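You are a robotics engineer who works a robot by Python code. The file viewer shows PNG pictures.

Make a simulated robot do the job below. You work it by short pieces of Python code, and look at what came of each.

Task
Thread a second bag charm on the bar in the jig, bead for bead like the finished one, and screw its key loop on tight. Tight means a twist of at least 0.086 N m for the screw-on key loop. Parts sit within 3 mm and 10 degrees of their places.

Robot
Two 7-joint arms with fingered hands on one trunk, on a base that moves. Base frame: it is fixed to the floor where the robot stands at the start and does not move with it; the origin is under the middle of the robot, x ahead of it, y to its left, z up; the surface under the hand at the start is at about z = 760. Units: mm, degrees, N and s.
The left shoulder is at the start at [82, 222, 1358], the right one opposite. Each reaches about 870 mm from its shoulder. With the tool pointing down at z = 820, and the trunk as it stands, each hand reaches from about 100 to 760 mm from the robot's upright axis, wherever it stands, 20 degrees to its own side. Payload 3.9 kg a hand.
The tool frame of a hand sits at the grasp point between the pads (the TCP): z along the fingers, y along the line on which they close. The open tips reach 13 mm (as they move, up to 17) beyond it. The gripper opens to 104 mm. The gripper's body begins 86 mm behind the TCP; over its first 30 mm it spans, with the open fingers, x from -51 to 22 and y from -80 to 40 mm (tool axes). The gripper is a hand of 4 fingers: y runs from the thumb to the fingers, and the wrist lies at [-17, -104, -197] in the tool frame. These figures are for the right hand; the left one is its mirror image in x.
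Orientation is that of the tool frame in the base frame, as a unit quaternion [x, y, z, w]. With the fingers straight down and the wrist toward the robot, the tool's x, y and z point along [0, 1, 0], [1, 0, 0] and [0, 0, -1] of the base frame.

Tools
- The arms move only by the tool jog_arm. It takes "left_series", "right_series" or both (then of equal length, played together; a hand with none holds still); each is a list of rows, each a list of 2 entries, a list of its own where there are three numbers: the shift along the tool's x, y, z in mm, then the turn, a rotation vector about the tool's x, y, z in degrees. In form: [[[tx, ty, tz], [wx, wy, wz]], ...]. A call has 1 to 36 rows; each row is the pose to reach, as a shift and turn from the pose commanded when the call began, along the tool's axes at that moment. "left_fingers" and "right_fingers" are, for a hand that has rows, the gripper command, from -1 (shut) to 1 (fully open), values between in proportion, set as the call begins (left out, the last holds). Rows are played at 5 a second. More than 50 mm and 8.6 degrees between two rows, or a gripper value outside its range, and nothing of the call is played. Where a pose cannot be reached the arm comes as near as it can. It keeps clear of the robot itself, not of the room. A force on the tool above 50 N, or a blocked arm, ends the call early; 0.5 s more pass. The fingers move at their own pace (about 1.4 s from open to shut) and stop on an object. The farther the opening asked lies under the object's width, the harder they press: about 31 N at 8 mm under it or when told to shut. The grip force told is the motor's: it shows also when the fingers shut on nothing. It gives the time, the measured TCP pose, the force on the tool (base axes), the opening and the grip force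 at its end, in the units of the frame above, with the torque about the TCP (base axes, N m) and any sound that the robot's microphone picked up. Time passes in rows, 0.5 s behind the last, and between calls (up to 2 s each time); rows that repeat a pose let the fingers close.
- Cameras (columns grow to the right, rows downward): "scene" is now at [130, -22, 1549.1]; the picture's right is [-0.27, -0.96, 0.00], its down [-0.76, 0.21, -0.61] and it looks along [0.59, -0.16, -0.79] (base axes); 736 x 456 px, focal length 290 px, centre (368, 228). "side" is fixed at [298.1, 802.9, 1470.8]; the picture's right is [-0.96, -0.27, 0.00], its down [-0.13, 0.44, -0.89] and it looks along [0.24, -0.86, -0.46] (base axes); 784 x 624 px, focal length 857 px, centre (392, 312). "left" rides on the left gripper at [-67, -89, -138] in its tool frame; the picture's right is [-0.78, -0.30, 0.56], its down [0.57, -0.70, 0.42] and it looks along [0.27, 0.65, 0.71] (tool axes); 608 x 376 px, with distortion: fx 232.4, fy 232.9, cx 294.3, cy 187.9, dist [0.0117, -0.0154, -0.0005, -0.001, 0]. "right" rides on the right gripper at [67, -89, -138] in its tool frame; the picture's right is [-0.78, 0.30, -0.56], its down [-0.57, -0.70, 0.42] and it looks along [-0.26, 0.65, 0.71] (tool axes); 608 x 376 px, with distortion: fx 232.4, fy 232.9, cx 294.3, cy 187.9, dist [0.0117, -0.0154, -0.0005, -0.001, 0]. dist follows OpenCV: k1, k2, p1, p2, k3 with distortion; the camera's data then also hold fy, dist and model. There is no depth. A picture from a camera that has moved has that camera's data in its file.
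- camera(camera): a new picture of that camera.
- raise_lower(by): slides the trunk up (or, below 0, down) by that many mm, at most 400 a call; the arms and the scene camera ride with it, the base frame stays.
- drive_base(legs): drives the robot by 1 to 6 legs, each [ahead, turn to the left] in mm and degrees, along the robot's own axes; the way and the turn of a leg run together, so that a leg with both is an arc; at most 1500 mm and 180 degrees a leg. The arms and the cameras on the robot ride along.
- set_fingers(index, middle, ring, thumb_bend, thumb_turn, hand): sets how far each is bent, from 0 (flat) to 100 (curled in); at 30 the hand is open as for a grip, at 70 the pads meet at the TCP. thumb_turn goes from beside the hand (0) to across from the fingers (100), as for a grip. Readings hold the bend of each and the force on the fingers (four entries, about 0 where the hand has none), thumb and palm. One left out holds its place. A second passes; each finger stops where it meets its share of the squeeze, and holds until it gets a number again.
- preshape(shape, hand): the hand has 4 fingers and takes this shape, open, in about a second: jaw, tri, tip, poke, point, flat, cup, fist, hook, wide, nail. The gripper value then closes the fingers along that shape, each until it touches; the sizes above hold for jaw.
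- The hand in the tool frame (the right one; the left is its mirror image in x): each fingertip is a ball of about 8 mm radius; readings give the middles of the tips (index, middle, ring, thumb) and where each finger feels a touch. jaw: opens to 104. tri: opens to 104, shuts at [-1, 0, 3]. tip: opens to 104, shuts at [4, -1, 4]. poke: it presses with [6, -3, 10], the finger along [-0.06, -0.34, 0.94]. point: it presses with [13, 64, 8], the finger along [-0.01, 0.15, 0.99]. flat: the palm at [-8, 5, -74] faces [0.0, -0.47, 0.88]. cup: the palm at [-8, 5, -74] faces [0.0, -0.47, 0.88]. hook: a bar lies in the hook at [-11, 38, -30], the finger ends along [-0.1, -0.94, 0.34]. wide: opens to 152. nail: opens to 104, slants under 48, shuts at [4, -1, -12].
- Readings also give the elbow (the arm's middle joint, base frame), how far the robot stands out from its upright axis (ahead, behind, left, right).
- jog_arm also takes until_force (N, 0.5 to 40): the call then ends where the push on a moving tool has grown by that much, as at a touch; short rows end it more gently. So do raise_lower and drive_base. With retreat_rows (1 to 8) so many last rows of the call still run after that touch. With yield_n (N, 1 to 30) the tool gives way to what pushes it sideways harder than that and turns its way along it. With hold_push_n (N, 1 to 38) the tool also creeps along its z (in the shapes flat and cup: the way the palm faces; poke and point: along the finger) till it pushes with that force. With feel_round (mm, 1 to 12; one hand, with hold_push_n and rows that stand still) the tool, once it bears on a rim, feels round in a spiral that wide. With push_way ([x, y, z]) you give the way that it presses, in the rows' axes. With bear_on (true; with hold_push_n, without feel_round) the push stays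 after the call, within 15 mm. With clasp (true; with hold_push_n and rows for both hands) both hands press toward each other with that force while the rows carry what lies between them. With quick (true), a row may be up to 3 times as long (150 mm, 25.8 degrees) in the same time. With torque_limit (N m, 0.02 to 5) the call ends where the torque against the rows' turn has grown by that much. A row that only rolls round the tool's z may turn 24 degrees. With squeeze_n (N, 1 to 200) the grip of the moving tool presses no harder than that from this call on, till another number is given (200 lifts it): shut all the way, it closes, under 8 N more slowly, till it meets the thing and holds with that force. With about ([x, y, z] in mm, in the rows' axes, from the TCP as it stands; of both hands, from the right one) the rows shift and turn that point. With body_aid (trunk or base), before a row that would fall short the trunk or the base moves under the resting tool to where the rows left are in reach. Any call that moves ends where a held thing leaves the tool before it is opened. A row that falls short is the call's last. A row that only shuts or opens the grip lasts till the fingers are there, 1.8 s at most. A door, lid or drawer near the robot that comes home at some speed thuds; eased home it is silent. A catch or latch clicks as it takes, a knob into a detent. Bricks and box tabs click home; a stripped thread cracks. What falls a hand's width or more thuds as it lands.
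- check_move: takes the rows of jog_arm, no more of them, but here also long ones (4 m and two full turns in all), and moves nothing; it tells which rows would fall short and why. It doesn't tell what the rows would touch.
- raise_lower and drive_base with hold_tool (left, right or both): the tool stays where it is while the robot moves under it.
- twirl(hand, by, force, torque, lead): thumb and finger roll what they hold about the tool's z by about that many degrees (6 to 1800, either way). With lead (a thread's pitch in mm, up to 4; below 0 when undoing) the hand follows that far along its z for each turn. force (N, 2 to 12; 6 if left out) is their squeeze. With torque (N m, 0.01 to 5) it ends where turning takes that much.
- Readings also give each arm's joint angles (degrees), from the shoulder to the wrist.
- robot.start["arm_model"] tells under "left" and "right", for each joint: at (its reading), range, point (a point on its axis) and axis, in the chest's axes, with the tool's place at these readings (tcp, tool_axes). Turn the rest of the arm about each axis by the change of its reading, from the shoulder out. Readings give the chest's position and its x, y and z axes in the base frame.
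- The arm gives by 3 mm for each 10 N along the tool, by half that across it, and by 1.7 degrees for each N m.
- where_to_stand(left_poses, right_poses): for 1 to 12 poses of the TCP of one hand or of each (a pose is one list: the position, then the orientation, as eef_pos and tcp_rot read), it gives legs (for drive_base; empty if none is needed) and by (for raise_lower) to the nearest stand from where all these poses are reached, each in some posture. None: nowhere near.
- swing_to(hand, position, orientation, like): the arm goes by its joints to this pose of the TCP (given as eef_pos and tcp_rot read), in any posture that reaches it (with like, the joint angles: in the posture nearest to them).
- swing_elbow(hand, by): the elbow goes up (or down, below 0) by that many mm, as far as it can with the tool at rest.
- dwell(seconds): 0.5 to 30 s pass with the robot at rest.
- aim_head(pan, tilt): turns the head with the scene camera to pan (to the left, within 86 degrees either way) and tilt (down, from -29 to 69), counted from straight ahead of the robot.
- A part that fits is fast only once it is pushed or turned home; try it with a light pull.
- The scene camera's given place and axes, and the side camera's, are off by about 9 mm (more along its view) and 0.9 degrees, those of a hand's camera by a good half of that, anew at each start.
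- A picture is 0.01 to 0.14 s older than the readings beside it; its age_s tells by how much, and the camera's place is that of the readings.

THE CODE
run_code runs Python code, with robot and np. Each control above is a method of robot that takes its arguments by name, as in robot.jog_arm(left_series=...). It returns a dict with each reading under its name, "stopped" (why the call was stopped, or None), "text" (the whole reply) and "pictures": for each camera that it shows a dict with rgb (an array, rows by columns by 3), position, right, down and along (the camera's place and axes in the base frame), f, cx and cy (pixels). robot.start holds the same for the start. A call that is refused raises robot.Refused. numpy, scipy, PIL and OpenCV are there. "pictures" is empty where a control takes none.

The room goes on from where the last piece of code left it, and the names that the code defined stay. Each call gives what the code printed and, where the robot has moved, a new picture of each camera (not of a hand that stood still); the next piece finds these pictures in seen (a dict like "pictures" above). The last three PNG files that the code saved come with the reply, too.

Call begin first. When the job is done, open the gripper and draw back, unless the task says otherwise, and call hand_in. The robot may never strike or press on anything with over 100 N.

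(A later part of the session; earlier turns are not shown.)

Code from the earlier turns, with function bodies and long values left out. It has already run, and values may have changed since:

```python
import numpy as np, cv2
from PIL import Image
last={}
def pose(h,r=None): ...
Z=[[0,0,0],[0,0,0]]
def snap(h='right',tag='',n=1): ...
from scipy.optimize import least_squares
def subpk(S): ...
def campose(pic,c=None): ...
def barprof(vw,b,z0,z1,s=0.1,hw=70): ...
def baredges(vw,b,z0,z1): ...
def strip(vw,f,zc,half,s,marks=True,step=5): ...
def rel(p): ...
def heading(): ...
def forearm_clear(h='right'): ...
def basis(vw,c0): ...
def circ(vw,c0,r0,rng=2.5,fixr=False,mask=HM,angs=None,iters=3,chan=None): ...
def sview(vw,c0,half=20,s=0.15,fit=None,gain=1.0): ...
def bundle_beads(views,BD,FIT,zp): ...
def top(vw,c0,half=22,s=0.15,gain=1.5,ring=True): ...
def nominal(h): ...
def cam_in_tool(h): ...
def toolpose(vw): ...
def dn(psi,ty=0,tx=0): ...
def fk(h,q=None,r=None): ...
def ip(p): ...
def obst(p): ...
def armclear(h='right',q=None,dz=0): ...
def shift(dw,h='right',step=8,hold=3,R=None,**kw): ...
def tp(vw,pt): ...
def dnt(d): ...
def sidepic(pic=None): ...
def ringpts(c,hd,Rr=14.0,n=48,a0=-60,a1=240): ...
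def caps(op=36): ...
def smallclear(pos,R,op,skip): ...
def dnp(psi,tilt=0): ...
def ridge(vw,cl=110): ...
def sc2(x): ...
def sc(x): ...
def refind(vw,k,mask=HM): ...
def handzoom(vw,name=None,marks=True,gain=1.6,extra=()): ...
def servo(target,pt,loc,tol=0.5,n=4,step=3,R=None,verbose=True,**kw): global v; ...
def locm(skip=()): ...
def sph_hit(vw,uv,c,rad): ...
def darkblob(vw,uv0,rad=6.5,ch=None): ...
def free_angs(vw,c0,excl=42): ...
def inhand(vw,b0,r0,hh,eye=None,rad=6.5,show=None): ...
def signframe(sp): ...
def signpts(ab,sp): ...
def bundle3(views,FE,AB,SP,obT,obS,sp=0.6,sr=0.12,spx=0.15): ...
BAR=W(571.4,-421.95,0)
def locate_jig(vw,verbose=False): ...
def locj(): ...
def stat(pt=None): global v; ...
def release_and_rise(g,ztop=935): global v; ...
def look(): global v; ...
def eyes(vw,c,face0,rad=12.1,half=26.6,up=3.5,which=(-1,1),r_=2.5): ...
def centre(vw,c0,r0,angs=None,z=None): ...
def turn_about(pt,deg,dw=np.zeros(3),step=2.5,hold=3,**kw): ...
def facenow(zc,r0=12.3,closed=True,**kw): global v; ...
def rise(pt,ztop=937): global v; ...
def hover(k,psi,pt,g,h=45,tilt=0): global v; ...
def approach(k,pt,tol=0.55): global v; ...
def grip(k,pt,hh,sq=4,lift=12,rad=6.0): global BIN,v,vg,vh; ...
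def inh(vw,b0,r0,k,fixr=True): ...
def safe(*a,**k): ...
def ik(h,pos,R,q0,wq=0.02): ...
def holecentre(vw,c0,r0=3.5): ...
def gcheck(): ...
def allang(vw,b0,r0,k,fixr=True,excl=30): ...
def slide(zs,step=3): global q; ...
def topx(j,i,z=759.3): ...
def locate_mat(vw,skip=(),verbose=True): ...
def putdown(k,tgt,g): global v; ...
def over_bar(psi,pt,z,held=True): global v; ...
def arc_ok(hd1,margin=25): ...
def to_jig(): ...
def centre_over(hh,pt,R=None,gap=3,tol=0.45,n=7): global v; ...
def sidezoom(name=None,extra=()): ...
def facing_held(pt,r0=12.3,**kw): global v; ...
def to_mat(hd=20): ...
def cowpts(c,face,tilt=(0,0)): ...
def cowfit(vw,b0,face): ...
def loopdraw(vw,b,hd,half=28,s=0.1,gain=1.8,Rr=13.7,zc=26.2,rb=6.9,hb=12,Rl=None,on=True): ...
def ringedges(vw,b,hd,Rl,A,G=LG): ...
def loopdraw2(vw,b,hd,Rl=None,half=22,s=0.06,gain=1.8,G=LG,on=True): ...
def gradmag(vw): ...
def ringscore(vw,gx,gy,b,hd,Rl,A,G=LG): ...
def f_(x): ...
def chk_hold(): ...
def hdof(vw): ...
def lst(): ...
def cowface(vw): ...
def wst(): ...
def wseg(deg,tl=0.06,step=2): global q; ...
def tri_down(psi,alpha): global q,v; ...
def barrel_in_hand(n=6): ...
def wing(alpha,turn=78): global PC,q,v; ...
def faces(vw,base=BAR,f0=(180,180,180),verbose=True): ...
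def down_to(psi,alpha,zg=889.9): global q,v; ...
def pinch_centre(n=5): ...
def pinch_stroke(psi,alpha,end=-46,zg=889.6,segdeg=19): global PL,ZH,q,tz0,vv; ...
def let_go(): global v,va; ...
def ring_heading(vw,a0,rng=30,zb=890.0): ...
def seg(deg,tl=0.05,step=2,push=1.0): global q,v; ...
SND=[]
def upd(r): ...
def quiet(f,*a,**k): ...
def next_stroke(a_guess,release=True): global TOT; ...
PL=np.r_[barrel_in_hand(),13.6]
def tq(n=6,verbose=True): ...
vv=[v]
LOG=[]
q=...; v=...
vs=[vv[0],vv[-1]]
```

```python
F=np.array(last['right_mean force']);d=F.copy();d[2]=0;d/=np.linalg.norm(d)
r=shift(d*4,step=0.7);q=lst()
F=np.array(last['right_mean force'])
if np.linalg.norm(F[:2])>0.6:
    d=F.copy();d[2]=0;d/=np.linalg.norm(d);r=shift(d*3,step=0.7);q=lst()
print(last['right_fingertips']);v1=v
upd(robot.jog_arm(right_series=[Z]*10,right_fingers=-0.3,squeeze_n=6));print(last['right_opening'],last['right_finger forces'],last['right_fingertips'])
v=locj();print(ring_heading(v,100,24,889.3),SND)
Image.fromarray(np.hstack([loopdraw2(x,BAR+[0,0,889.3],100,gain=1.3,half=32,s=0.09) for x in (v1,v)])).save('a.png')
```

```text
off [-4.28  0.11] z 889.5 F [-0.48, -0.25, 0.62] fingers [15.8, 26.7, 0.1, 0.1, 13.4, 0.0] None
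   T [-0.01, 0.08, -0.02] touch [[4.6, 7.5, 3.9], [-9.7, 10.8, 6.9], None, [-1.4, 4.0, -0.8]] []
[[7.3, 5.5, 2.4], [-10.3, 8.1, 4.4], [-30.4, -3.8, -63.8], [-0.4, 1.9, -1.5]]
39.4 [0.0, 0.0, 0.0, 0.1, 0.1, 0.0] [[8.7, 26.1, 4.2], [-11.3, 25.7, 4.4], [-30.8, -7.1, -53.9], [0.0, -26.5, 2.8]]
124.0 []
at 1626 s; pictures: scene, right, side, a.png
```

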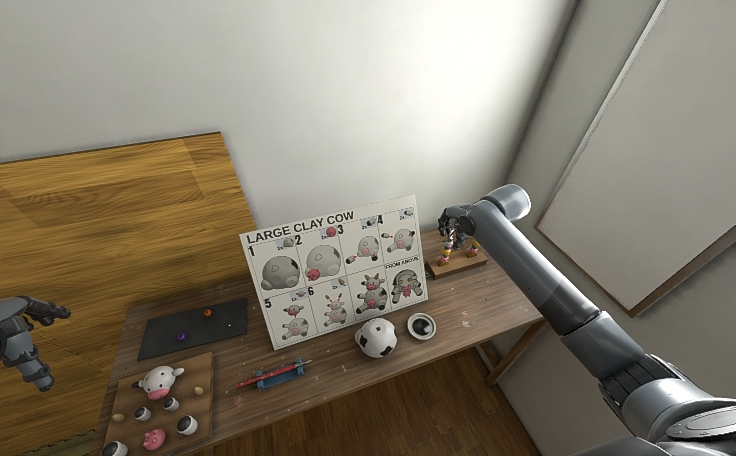

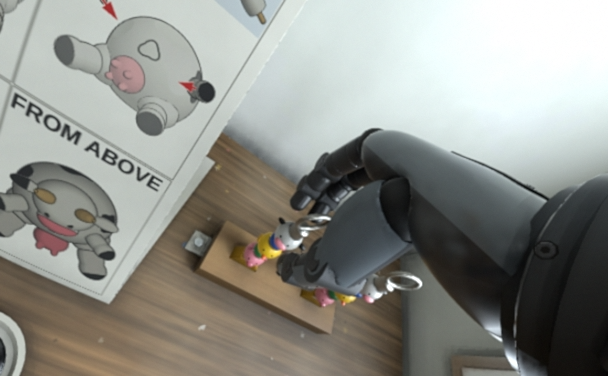

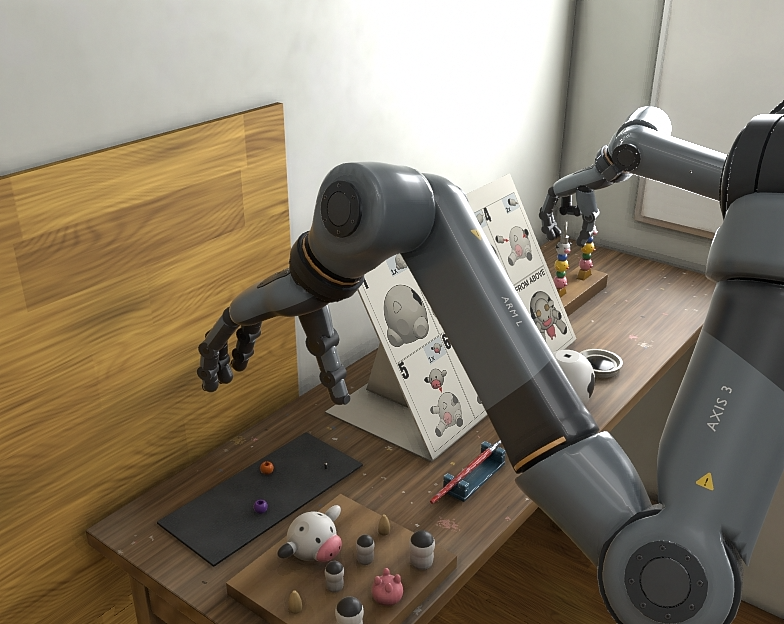

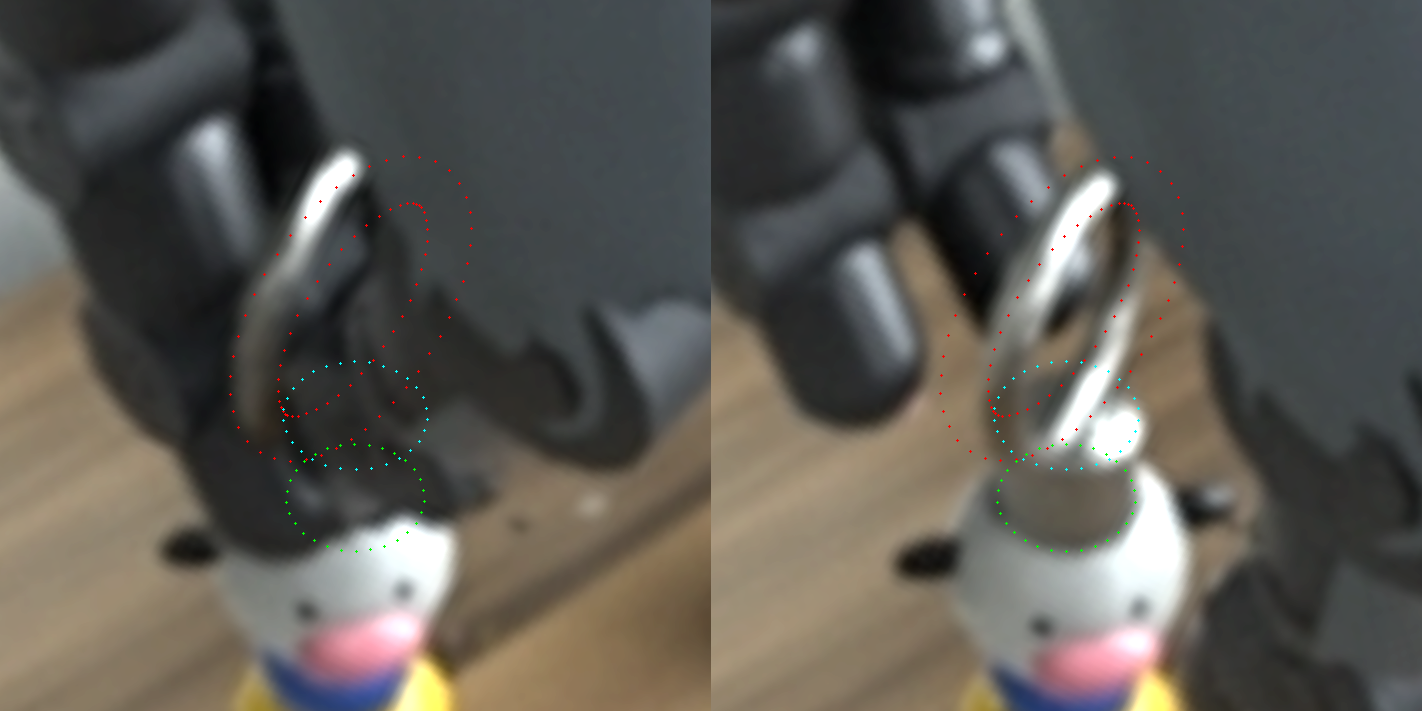

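```python
PL=np.array([-1.6,0.9,13.6])
shift(np.array([0,0,10.]),step=2.5,until_force=2);v=locj()
rise(PL,958)
upd(robot.jog_arm(right_series=[Z]*2,squeeze_n=20))
upd(robot.set_fingers(hand='right',index=45,middle=64,thumb_bend=64));upd(robot.dwell(seconds=3))
TT=[]
for b in (62,64):
    upd(robot.set_fingers(hand='right',middle=b,thumb_bend=b));upd(robot.dwell(seconds=2));T=np.array(last['right_fingertips']);dT=T[1]-T[3]
    print(last['right_bend'],T.tolist(),(T[1]+T[3])/2,np.linalg.norm(dT)/2,np.degrees(np.arctan2(dT[0],dT[1])))
PC=(T[1]+T[3])/2
R=dn(12);safe(BAR+[0,0,950]-R.apply(PC),R,step=8,astep=4,hold=3,margin=8);v=locj()
servo(BAR+[0,0,944],PC,locj,tol=0.7,n=3,step=3)
al=ring_heading(v,115,20,889.5);print(al)
Image.fromarray(np.hstack([loopdraw2(v,BAR+[0,0,889.5],al,gain=1.3,half=32,s=0.08),cv2.resize(handzoom(v,gain=1.3,extra=[BAR+[0,0,915]]),(890,801))])).save('a.png')
```

```text
risen [  0.46   0.   957.77]
[45.0, 62.0, 95.0, 61.0, 100.0] [[9.8, 39.7, 4.2], [-10.9, 18.3, 3.5], [-30.8, -7.1, -53.9], [0.8, -20.0, 2.4]] [-5.05 -0.85  2.95] 20.03116322134089 -16.98702257693283
[45.0, 64.0, 95.0, 63.0, 100.0] [[9.8, 39.7, 4.2], [-10.8, 15.9, 4.4], [-30.8, -7.1, -53.9], [0.8, -16.6, 2.7]] [-5.   -0.35  3.55] 17.274981910265492 -19.642655290258503
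!! goto right err [-2.54  0.61  1.05] 0.48 None
  servo err [ 0.22  0.23 -0.07]
133.0
at 1644 s; pictures: scene, right, side, a.png
```

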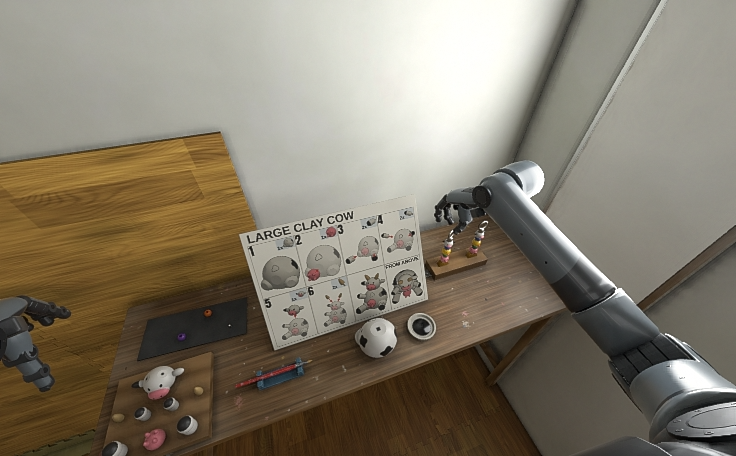

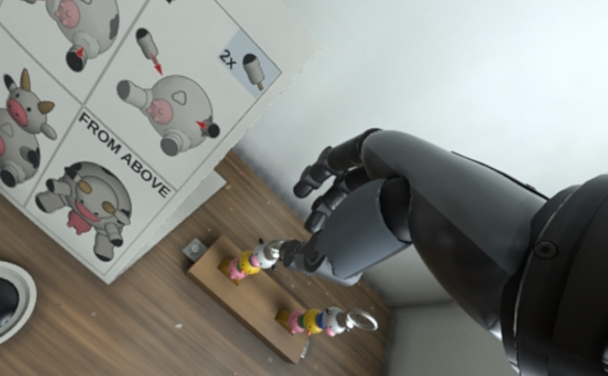

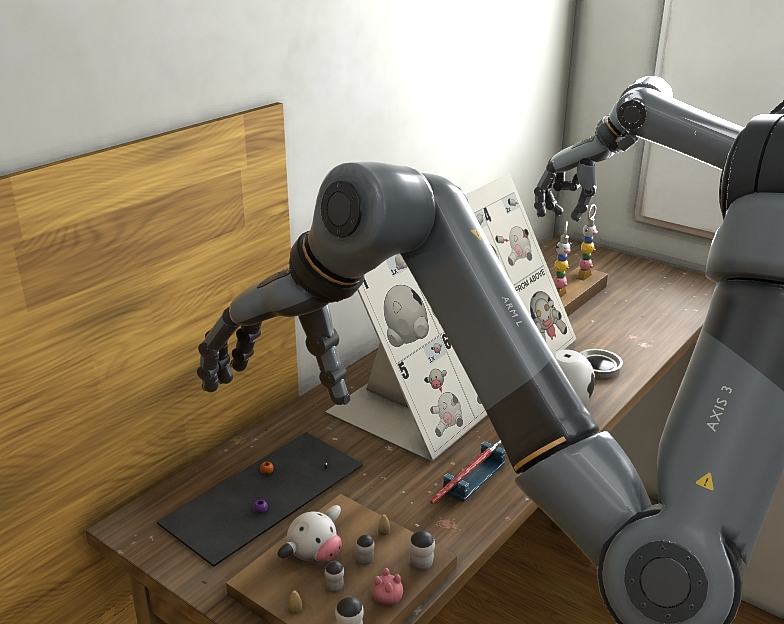

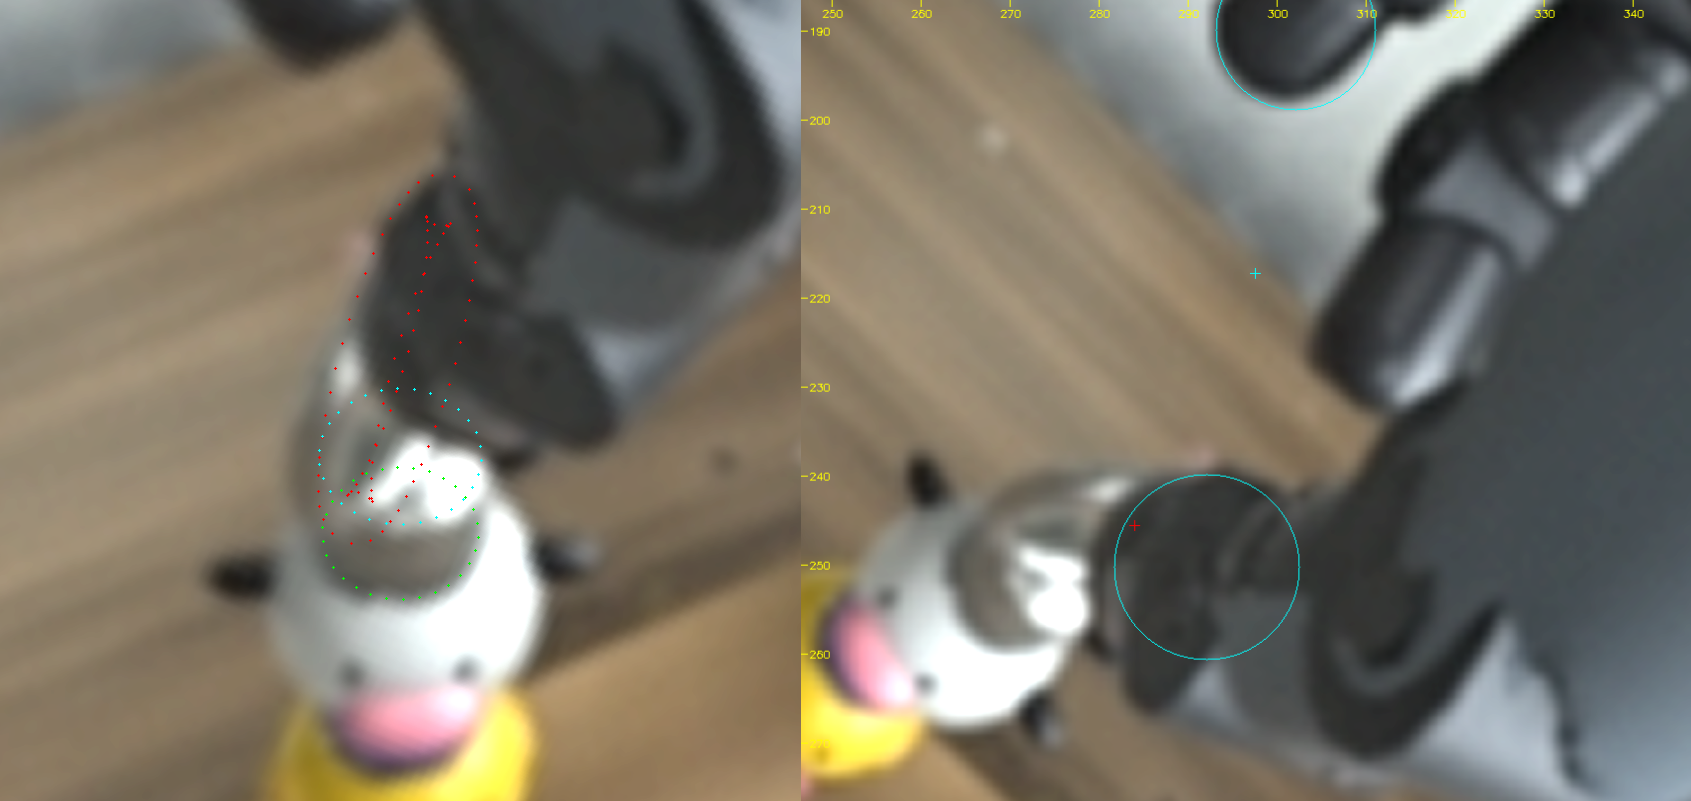

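```python
import inspect
v=locate_jig(snap('right','j',4),True)
print(hdof(v),dnt(tp(v,PC)-BAR))
ims=[loopdraw2(v,BAR+[0,0,889.5],a,on=o_,half=22,s=0.09) for a,o_ in ((117,False),(110,True),(125,True))]
Image.fromarray(np.hstack(ims)).save('a.png')
Image.fromarray(v['rgb']).resize((1216,752)).save('b.png')
sidezoom('c.png');
```

```text
jig 3 38 [ 0.66  0.31  0.54  0.09 -0.08  0.08] med 0.06094932192942082
11.514000969570382 [  0.3    0.24 943.87]
at 1644 s; pictures: a.png, b.png, c.png
```

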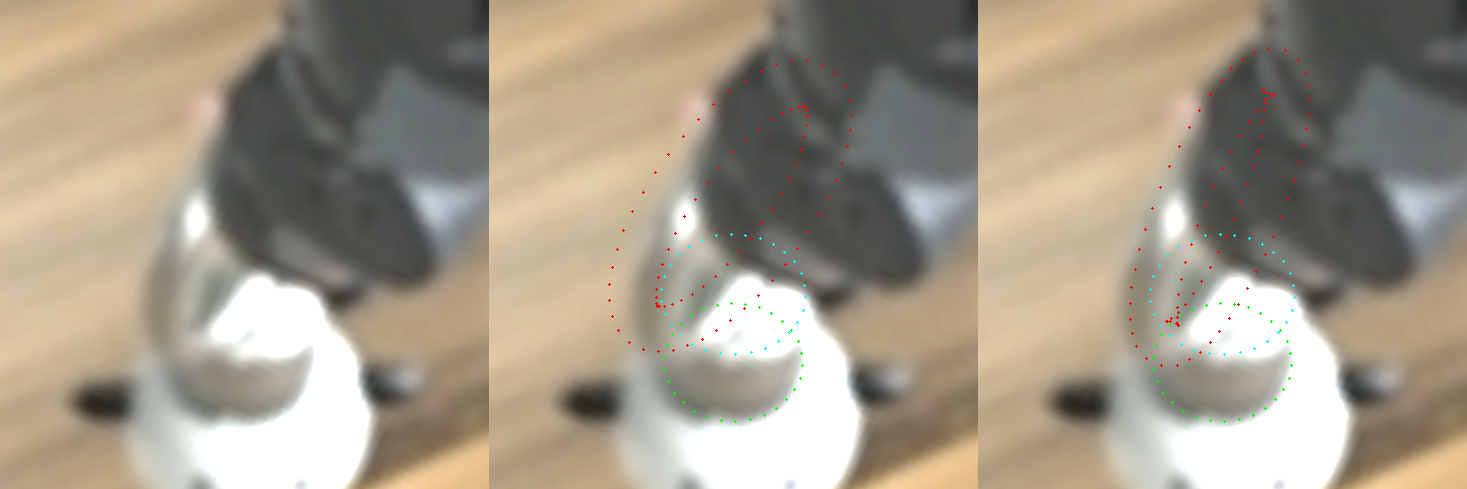

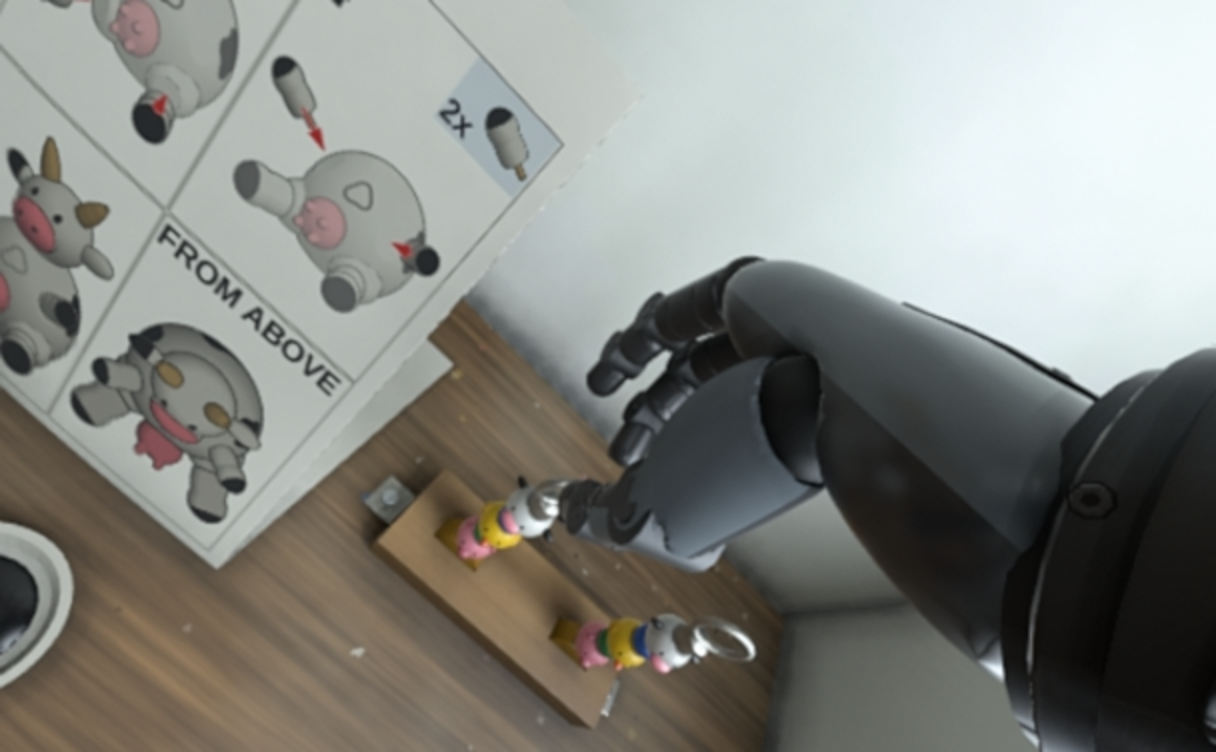

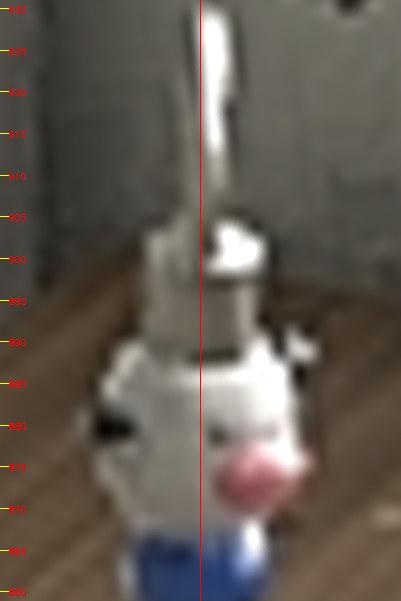

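```python
PL=PC.copy();ZR=915.5
q=tp(v,PC)
r=shift(BAR+[0,0,932]-q,step=3,until_force=1.5);q=wst()
if not r['stopped']:
    r=shift(BAR+[0,0,922]-q,step=2,until_force=1.5);q=wst()
if not r['stopped']:
    r=shift(BAR+[0,0,ZR]-q,step=2,until_force=1.5);q=wst()
handzoom(v,'a.png');sidezoom('c.png');
```

```text
off [0.57 0.25] z 931.24 F [0.15, -0.04, -0.19] fingers [0.0, 0.1, 0.0, 0.0, 0.1, 0.0] None
   psi 11.5 T [-0.03, -0.03, 0.0] tips [9.8, 39.7, 4.2] [0.8, -16.6, 2.7] touch None 
off [-0.92  0.7 ] z 922.86 F [0.13, 0.11, -0.19] fingers [0.0, 0.0, 0.1, 0.1, 0.0, 0.1] None
   psi 11.5 T [0.0, 0.03, 0.02] tips [9.8, 39.7, 4.2] [0.8, -16.6, 2.7] touch None 
off [0.42 0.18] z 915.52 F [-0.22, 0.12, 0.18] fingers [0.1, 0.1, 0.0, 0.0, 0.1, 0.0] None
   psi 11.5 T [0.01, 0.02, 0.0] tips [9.8, 39.7, 4.2] [0.8, -16.6, 2.7] touch None
at 1649 s; pictures: scene, right, side, a.png, c.png
```

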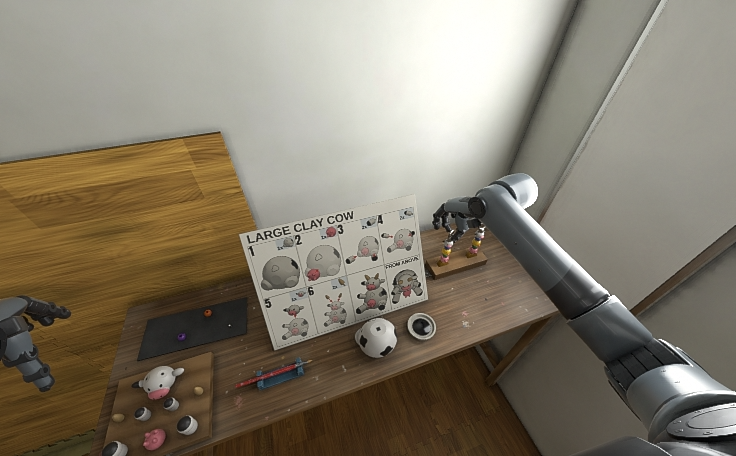

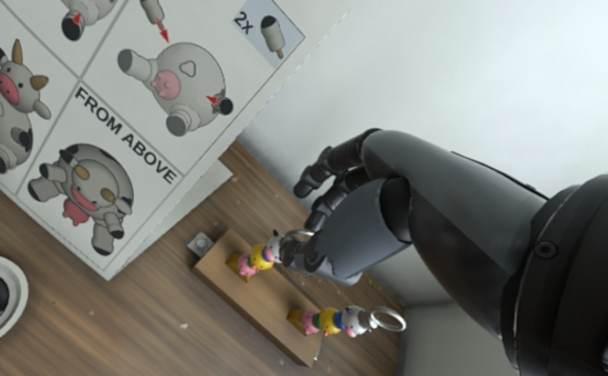

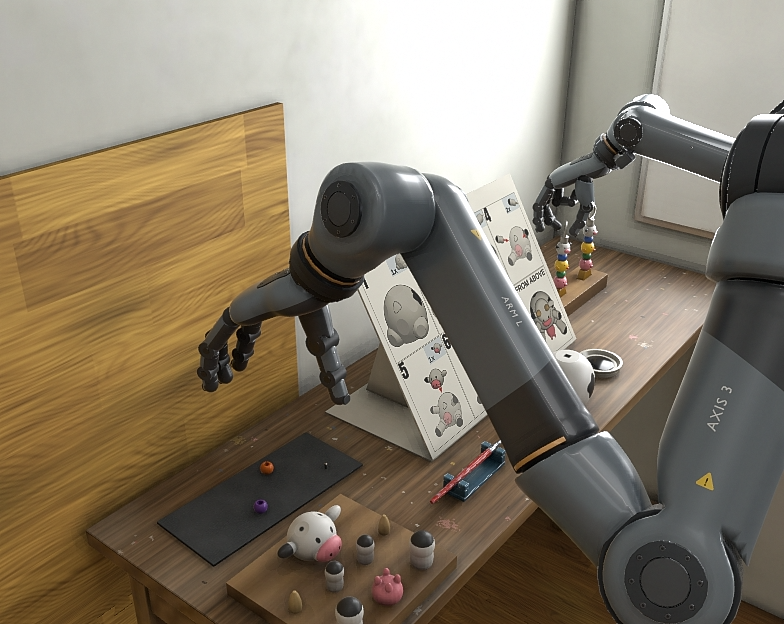

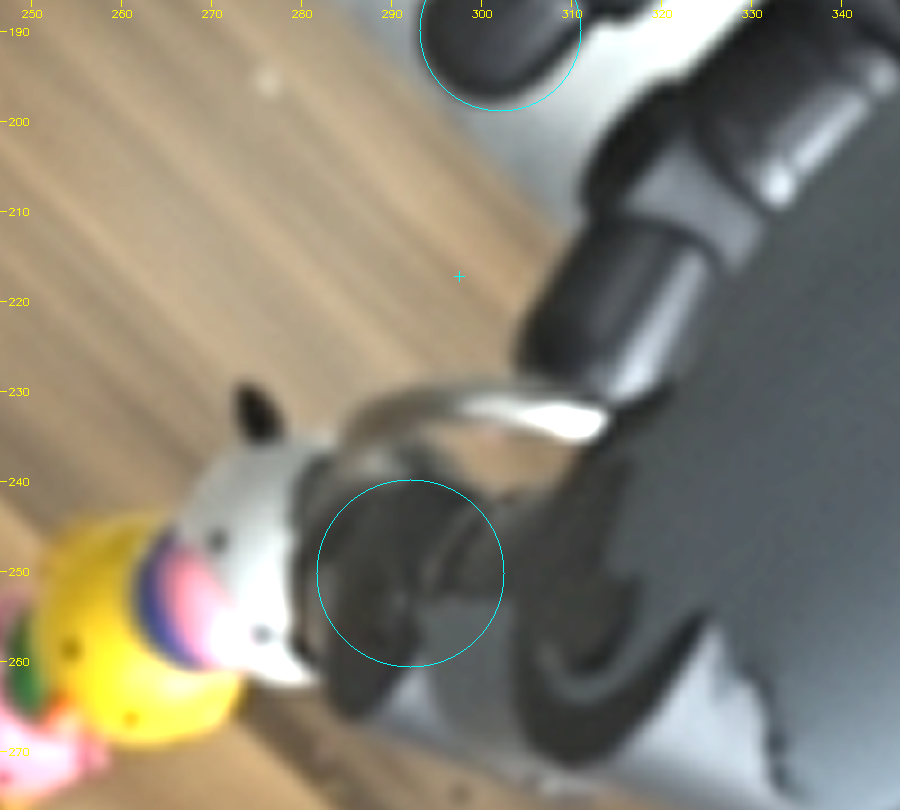

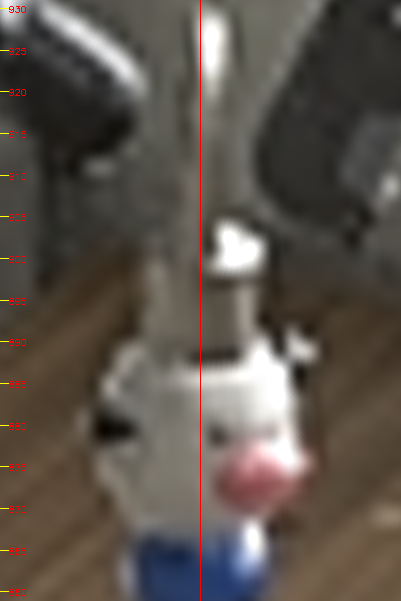

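```python
def wst():
    q=stat(PC);print('   psi',round(hdof(v),1),'T',last['right_wrist_torque'],'tips',last['right_fingertips'][1],last['right_fingertips'][3],'touch',last.get('right_touch'),last['text'][last['text'].find('head pan'):][30:]);return q
def wseg(deg,step=1.5,k=0.6,uf=None):
    global q
    e=BAR+[0,0,ZR]-q
    kw={} if uf is None else dict(until_force=uf)
    r=turn_about(PC,deg,dw=e*k,step=step,hold=3,**kw);q=wst();return r
ims=[]
for d in (-10,-6,-6):
    r=wseg(d);ims.append(sidezoom())
    ff=last['right_finger forces']
    if r['stopped'] or max(ff)>1.5: break
Image.fromarray(np.hstack(ims)).save('c.png');handzoom(v,'a.png');
```

```text
off [-0.38 -0.6 ] z 915.32 F [0.01, -0.01, 0.02] fingers [0.0, 0.0, 0.0, 0.1, 0.1, 0.1] None
   psi 1.9 T [0.0, 0.02, -0.01] tips [-10.8, 15.9, 4.4] [0.8, -16.6, 2.7] touch None 
off [-0.2  -0.23] z 915.64 F [-0.45, 0.33, -0.03] fingers [0.0, 0.0, 0.0, 0.0, 0.0, 0.0] None
   psi -4.2 T [0.02, 0.0, -0.03] tips [-10.8, 15.9, 4.4] [0.8, -16.6, 2.7] touch None 
off [0.48 0.23] z 915.43 F [-0.49, 0.35, 0.36] fingers [0.0, 0.9, 0.0, 0.0, 0.9, 0.0] None
   psi -10.1 T [0.01, 0.01, 0.02] tips [-11.2, 14.0, 5.5] [2.0, -12.7, 3.3] touch [None, [-15.9, 9.5, 4.5], None, [5.0, -5.6, 3.6]]
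at 1655 s; pictures: scene, right, side, c.png, a.png
```

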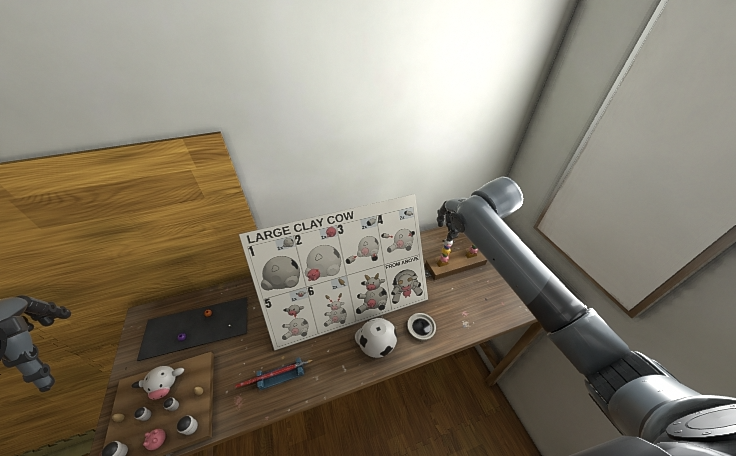

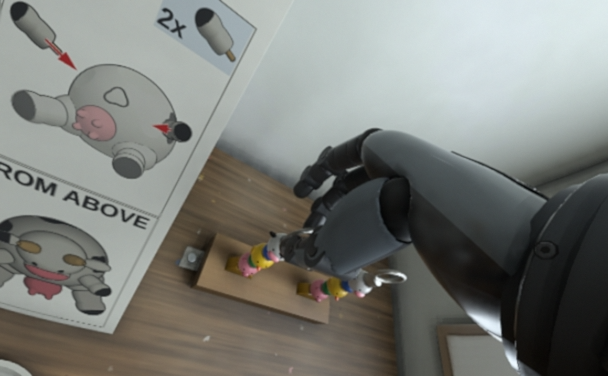

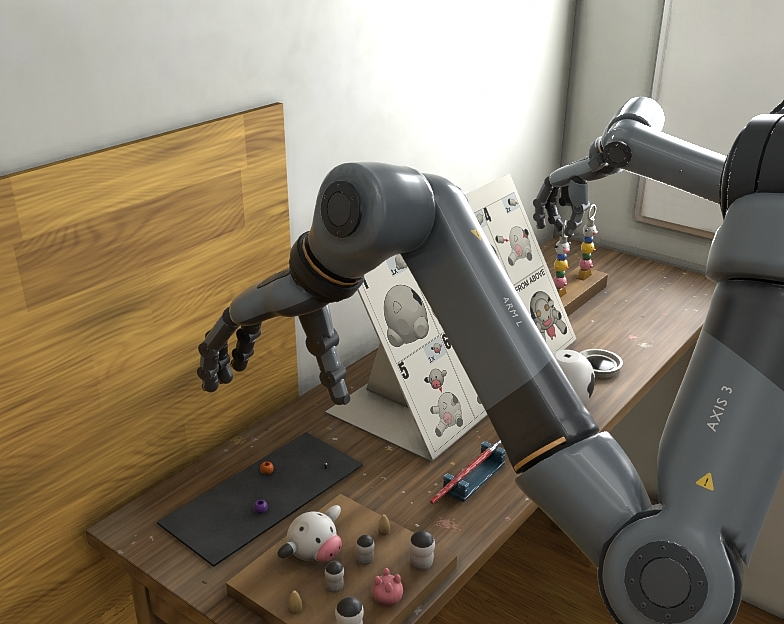

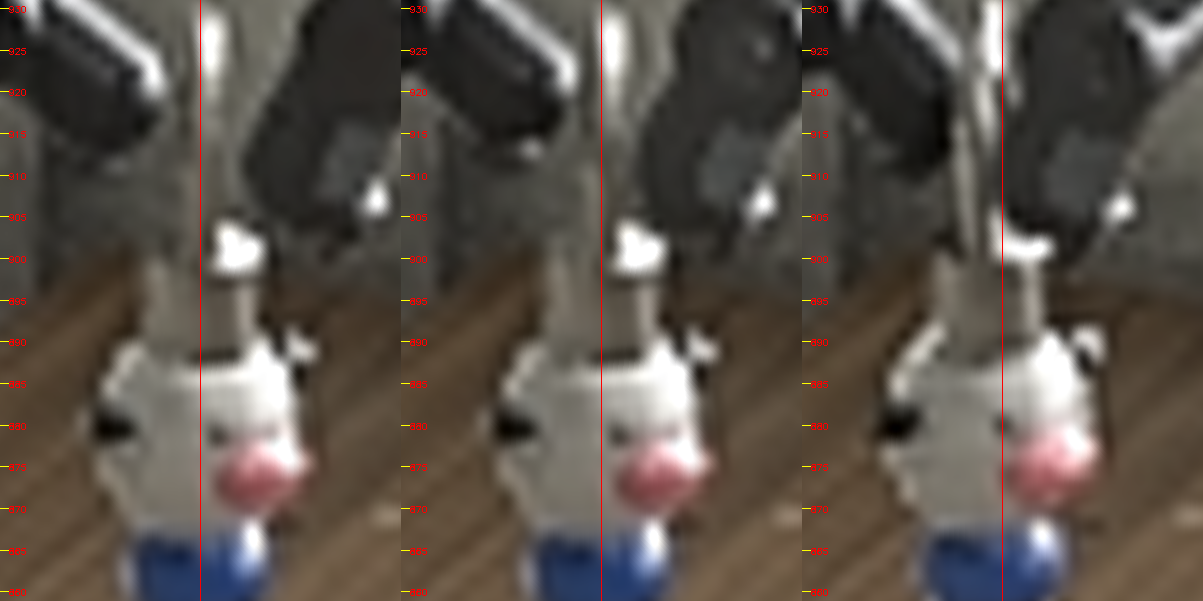

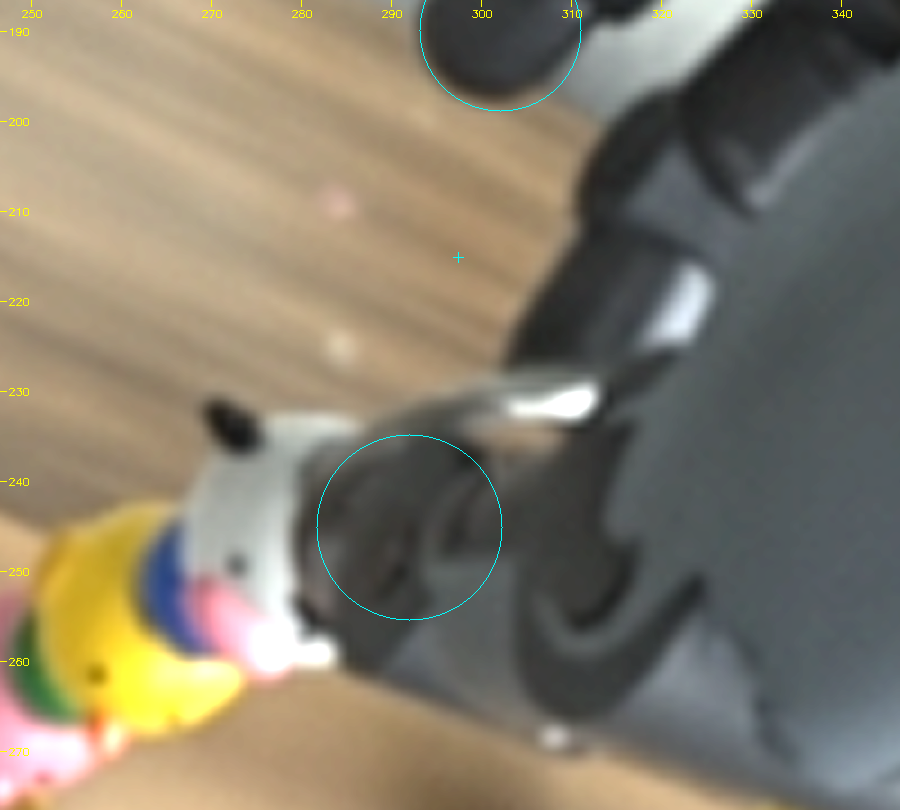

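```python
def ringc(verbose=True):
    t=last.get('right_touch');tips=np.array(last['right_fingertips'])
    if not t or t[1] is None or t[3] is None: return None
    ws=[];ns=[]
    for i in (1,3):
        c=np.array(t[i],float);n_=c-tips[i];n_/=np.linalg.norm(n_);ws.append(c+2*n_);ns.append(n_)
    c=(ws[0]+ws[1])/2;d=ws[0]-ws[1];al=(hdof(v)+np.degrees(np.arctan2(d[0],d[1])))%180
    ff=last['right_finger forces'];fs=(ff[1],ff[4])
    T=sum(np.cross(w-c,n_*f)[2] for w,n_,f in zip(ws,ns,fs))/1000
    if verbose: print('   ring c',c.round(1),'span',round(np.linalg.norm(d),1),'alpha',round(al,1),'Tff',round(T,4),'bend',last['right_bend'])
    return c
c=ringc();PC=np.array([c[0],c[1],4.0]);PL=PC.copy();q=tp(v,PC);print(dnt(q-BAR))
ims=[]
r=wseg(0,k=0.8);ringc();ims.append(sidezoom())
for d in (-5,-5):
    r=wseg(d);ringc();ims.append(sidezoom())
    ff=last['right_finger forces']
    if r['stopped'] or max(ff)>2.5: break
Image.fromarray(np.hstack(ims)).save('c.png');handzoom(v,'a.png');
```

```text
ring c [-5.8  2.2  3.9] span 26.0 alpha 107.1 Tff 0.0226 bend [45.0, 63.0, 95.0, 66.0, 100.0]
[  2.84  -0.98 914.98]
STOP stopped in row 2 (right hand): the held thing left the tool; the commanded pose is now the measured one
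off [ 2.15 -0.87] z 915.26 F None fingers [0.1, 0.1, 0.0, 0.0, 0.0, 0.0] STOPPED
   psi -10.2 T [0.0, 0.03, -0.02] tips [-10.7, 15.4, 4.0] [1.0, -18.2, 3.3] touch None stopped in row 2 (right hand): the held thing left the tool; the commanded pose is now the measured one
off [ 0.85 -0.48] z 915.2 F [0.02, -0.15, -0.13] fingers [0.0, 0.1, 0.1, 0.0, 0.0, 0.1] None
   psi -15.1 T [-0.02, -0.01, 0.04] tips [-10.7, 15.4, 4.0] [1.3, -16.6, 3.0] touch None 
off [ 0.96 -0.2 ] z 915.33 F [0.26, 0.11, 0.2] fingers [0.1, 0.7, 0.1, 0.1, 0.6, 0.1] None
   psi -20.1 T [0.01, -0.01, 0.02] tips [-11.0, 14.4, 3.8] [1.3, -16.6, 3.0] touch [None, [-16.0, 9.7, 4.1], None, [1.0, -9.0, 3.5]] 
   ring c [-8.3  0.7  3.9] span 23.9 alpha 109.8 Tff 0.0136 bend [45.0, 64.0, 95.0, 63.0, 100.0]
at 1659 s; pictures: scene, right, side, c.png, a.png
```

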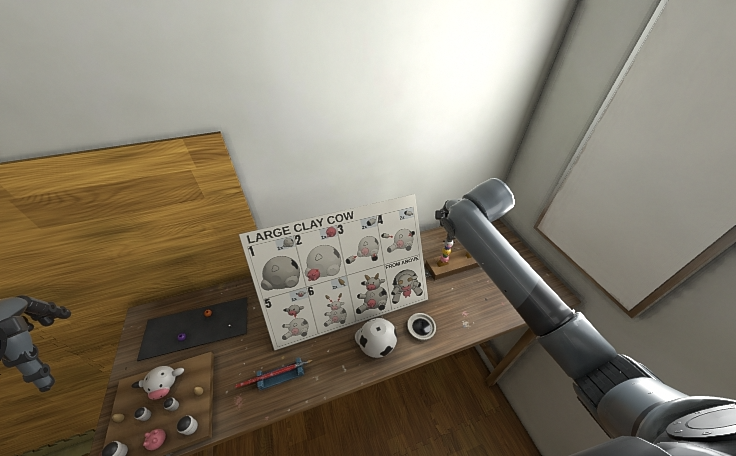

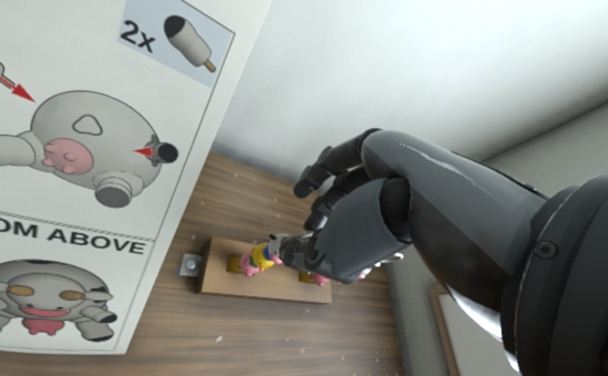

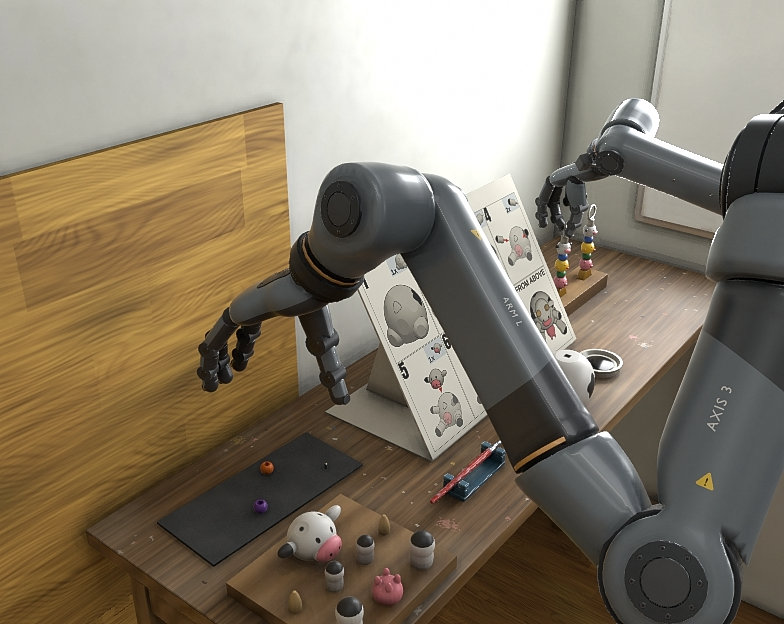

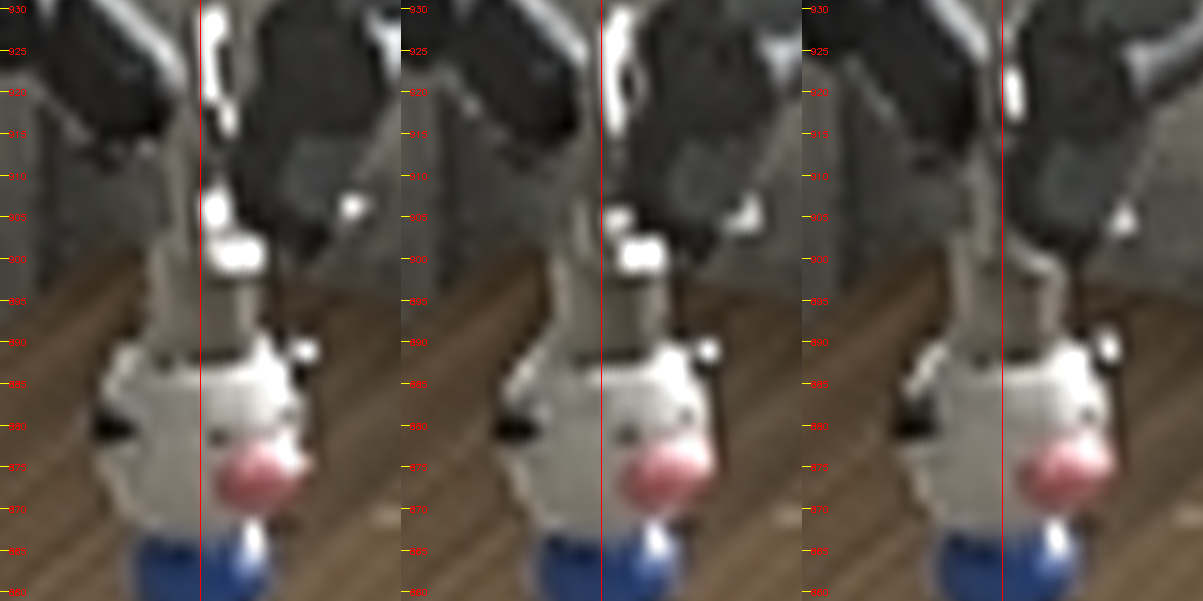

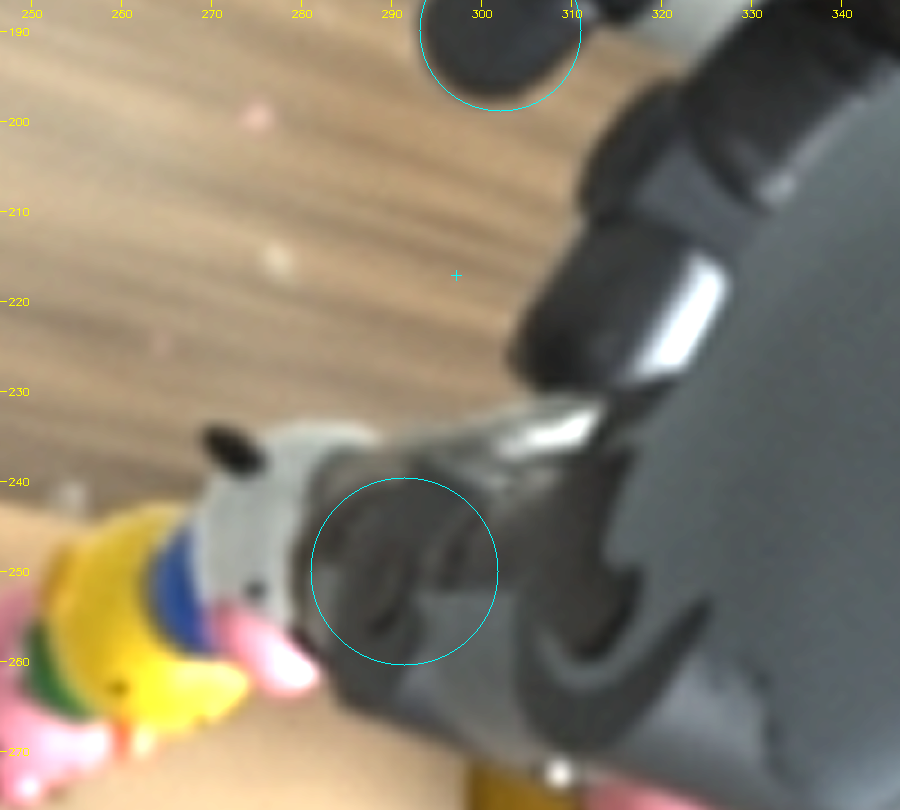

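```python
def ringc(verbose=True):
    t=last.get('right_touch');tips=np.array(last['right_fingertips'])
    if not t or t[1] is None or t[3] is None: return None
    ws=[];ns=[]
    for i in (1,3):
        c=np.array(t[i],float);n_=c-tips[i];n_/=np.linalg.norm(n_);ws.append(c+2*n_);ns.append(n_)
    c0=(ws[0]+ws[1])/2;d=ws[0]-ws[1];a0=np.arctan2(d[0],d[1])
    def res(x):
        u=np.array([np.sin(x[2]),np.cos(x[2])]);o=[]
        for w,i,sg in zip(ws,(1,3),(1,-1)):
            p=x[:2]+sg*12.9*u;o+=[(np.linalg.norm(p-tips[i][:2])-9.5)/0.3,*(p-w[:2])]
        return o
    x=least_squares(res,[c0[0],c0[1],a0]).x;c=np.array([x[0],x[1],c0[2]]);al=(hdof(v)+np.degrees(x[2]))%180
    ff=last['right_finger forces'];fs=(ff[1],ff[4])
    T=sum(np.cross(w-c,n_*f)[2] for w,n_,f in zip(ws,ns,fs))/1000
    if verbose: print('   ring c',c.round(1),'off',dnt(tp(v,c)-BAR)[:2].round(1),'span',round(np.linalg.norm(d),1),'alpha',round(al,1),'Tff',round(T,4),'bend',last['right_bend'])
    return c
def wgo(deg,k=0.6):
    global PC,PL,q
    c=ringc(False)
    if c is not None: PC=np.array([c[0],c[1],4.0]);PL=PC.copy()
    q=tp(v,PC);r=wseg(deg,k=k);ringc();return r
ringc()
ims=[]
for d in (-5,-5,-5):
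    r=wgo(d);ims.append(sidezoom())
    ff=last['right_finger forces']
    if r['stopped'] or max(ff)>2.5: break
Image.fromarray(np.hstack(ims)).save('c.png');handzoom(v,'a.png');
```

```text
ring c [-8.4  0.8  3.9] off [-1.3 -2.2] span 23.9 alpha 107.9 Tff 0.0136 bend [45.0, 64.0, 95.0, 63.0, 100.0]
STOP stopped in row 6 (right hand): the held thing left the tool; the commanded pose is now the measured one
off [-2.1 -1.2] z 916.51 F [-0.76, 0.48, 0.26] fingers [0.0, 0.1, 0.0, 0.0, 0.0, 0.1] STOPPED
   psi -25.2 T [0.01, -0.02, 0.03] tips [-11.0, 14.4, 3.8] [2.0, -17.5, 2.9] touch None stopped in row 6 (right hand): the held thing left the tool; the commanded pose is now the measured one
at 1661 s; pictures: scene, right, side, c.png, a.png
```

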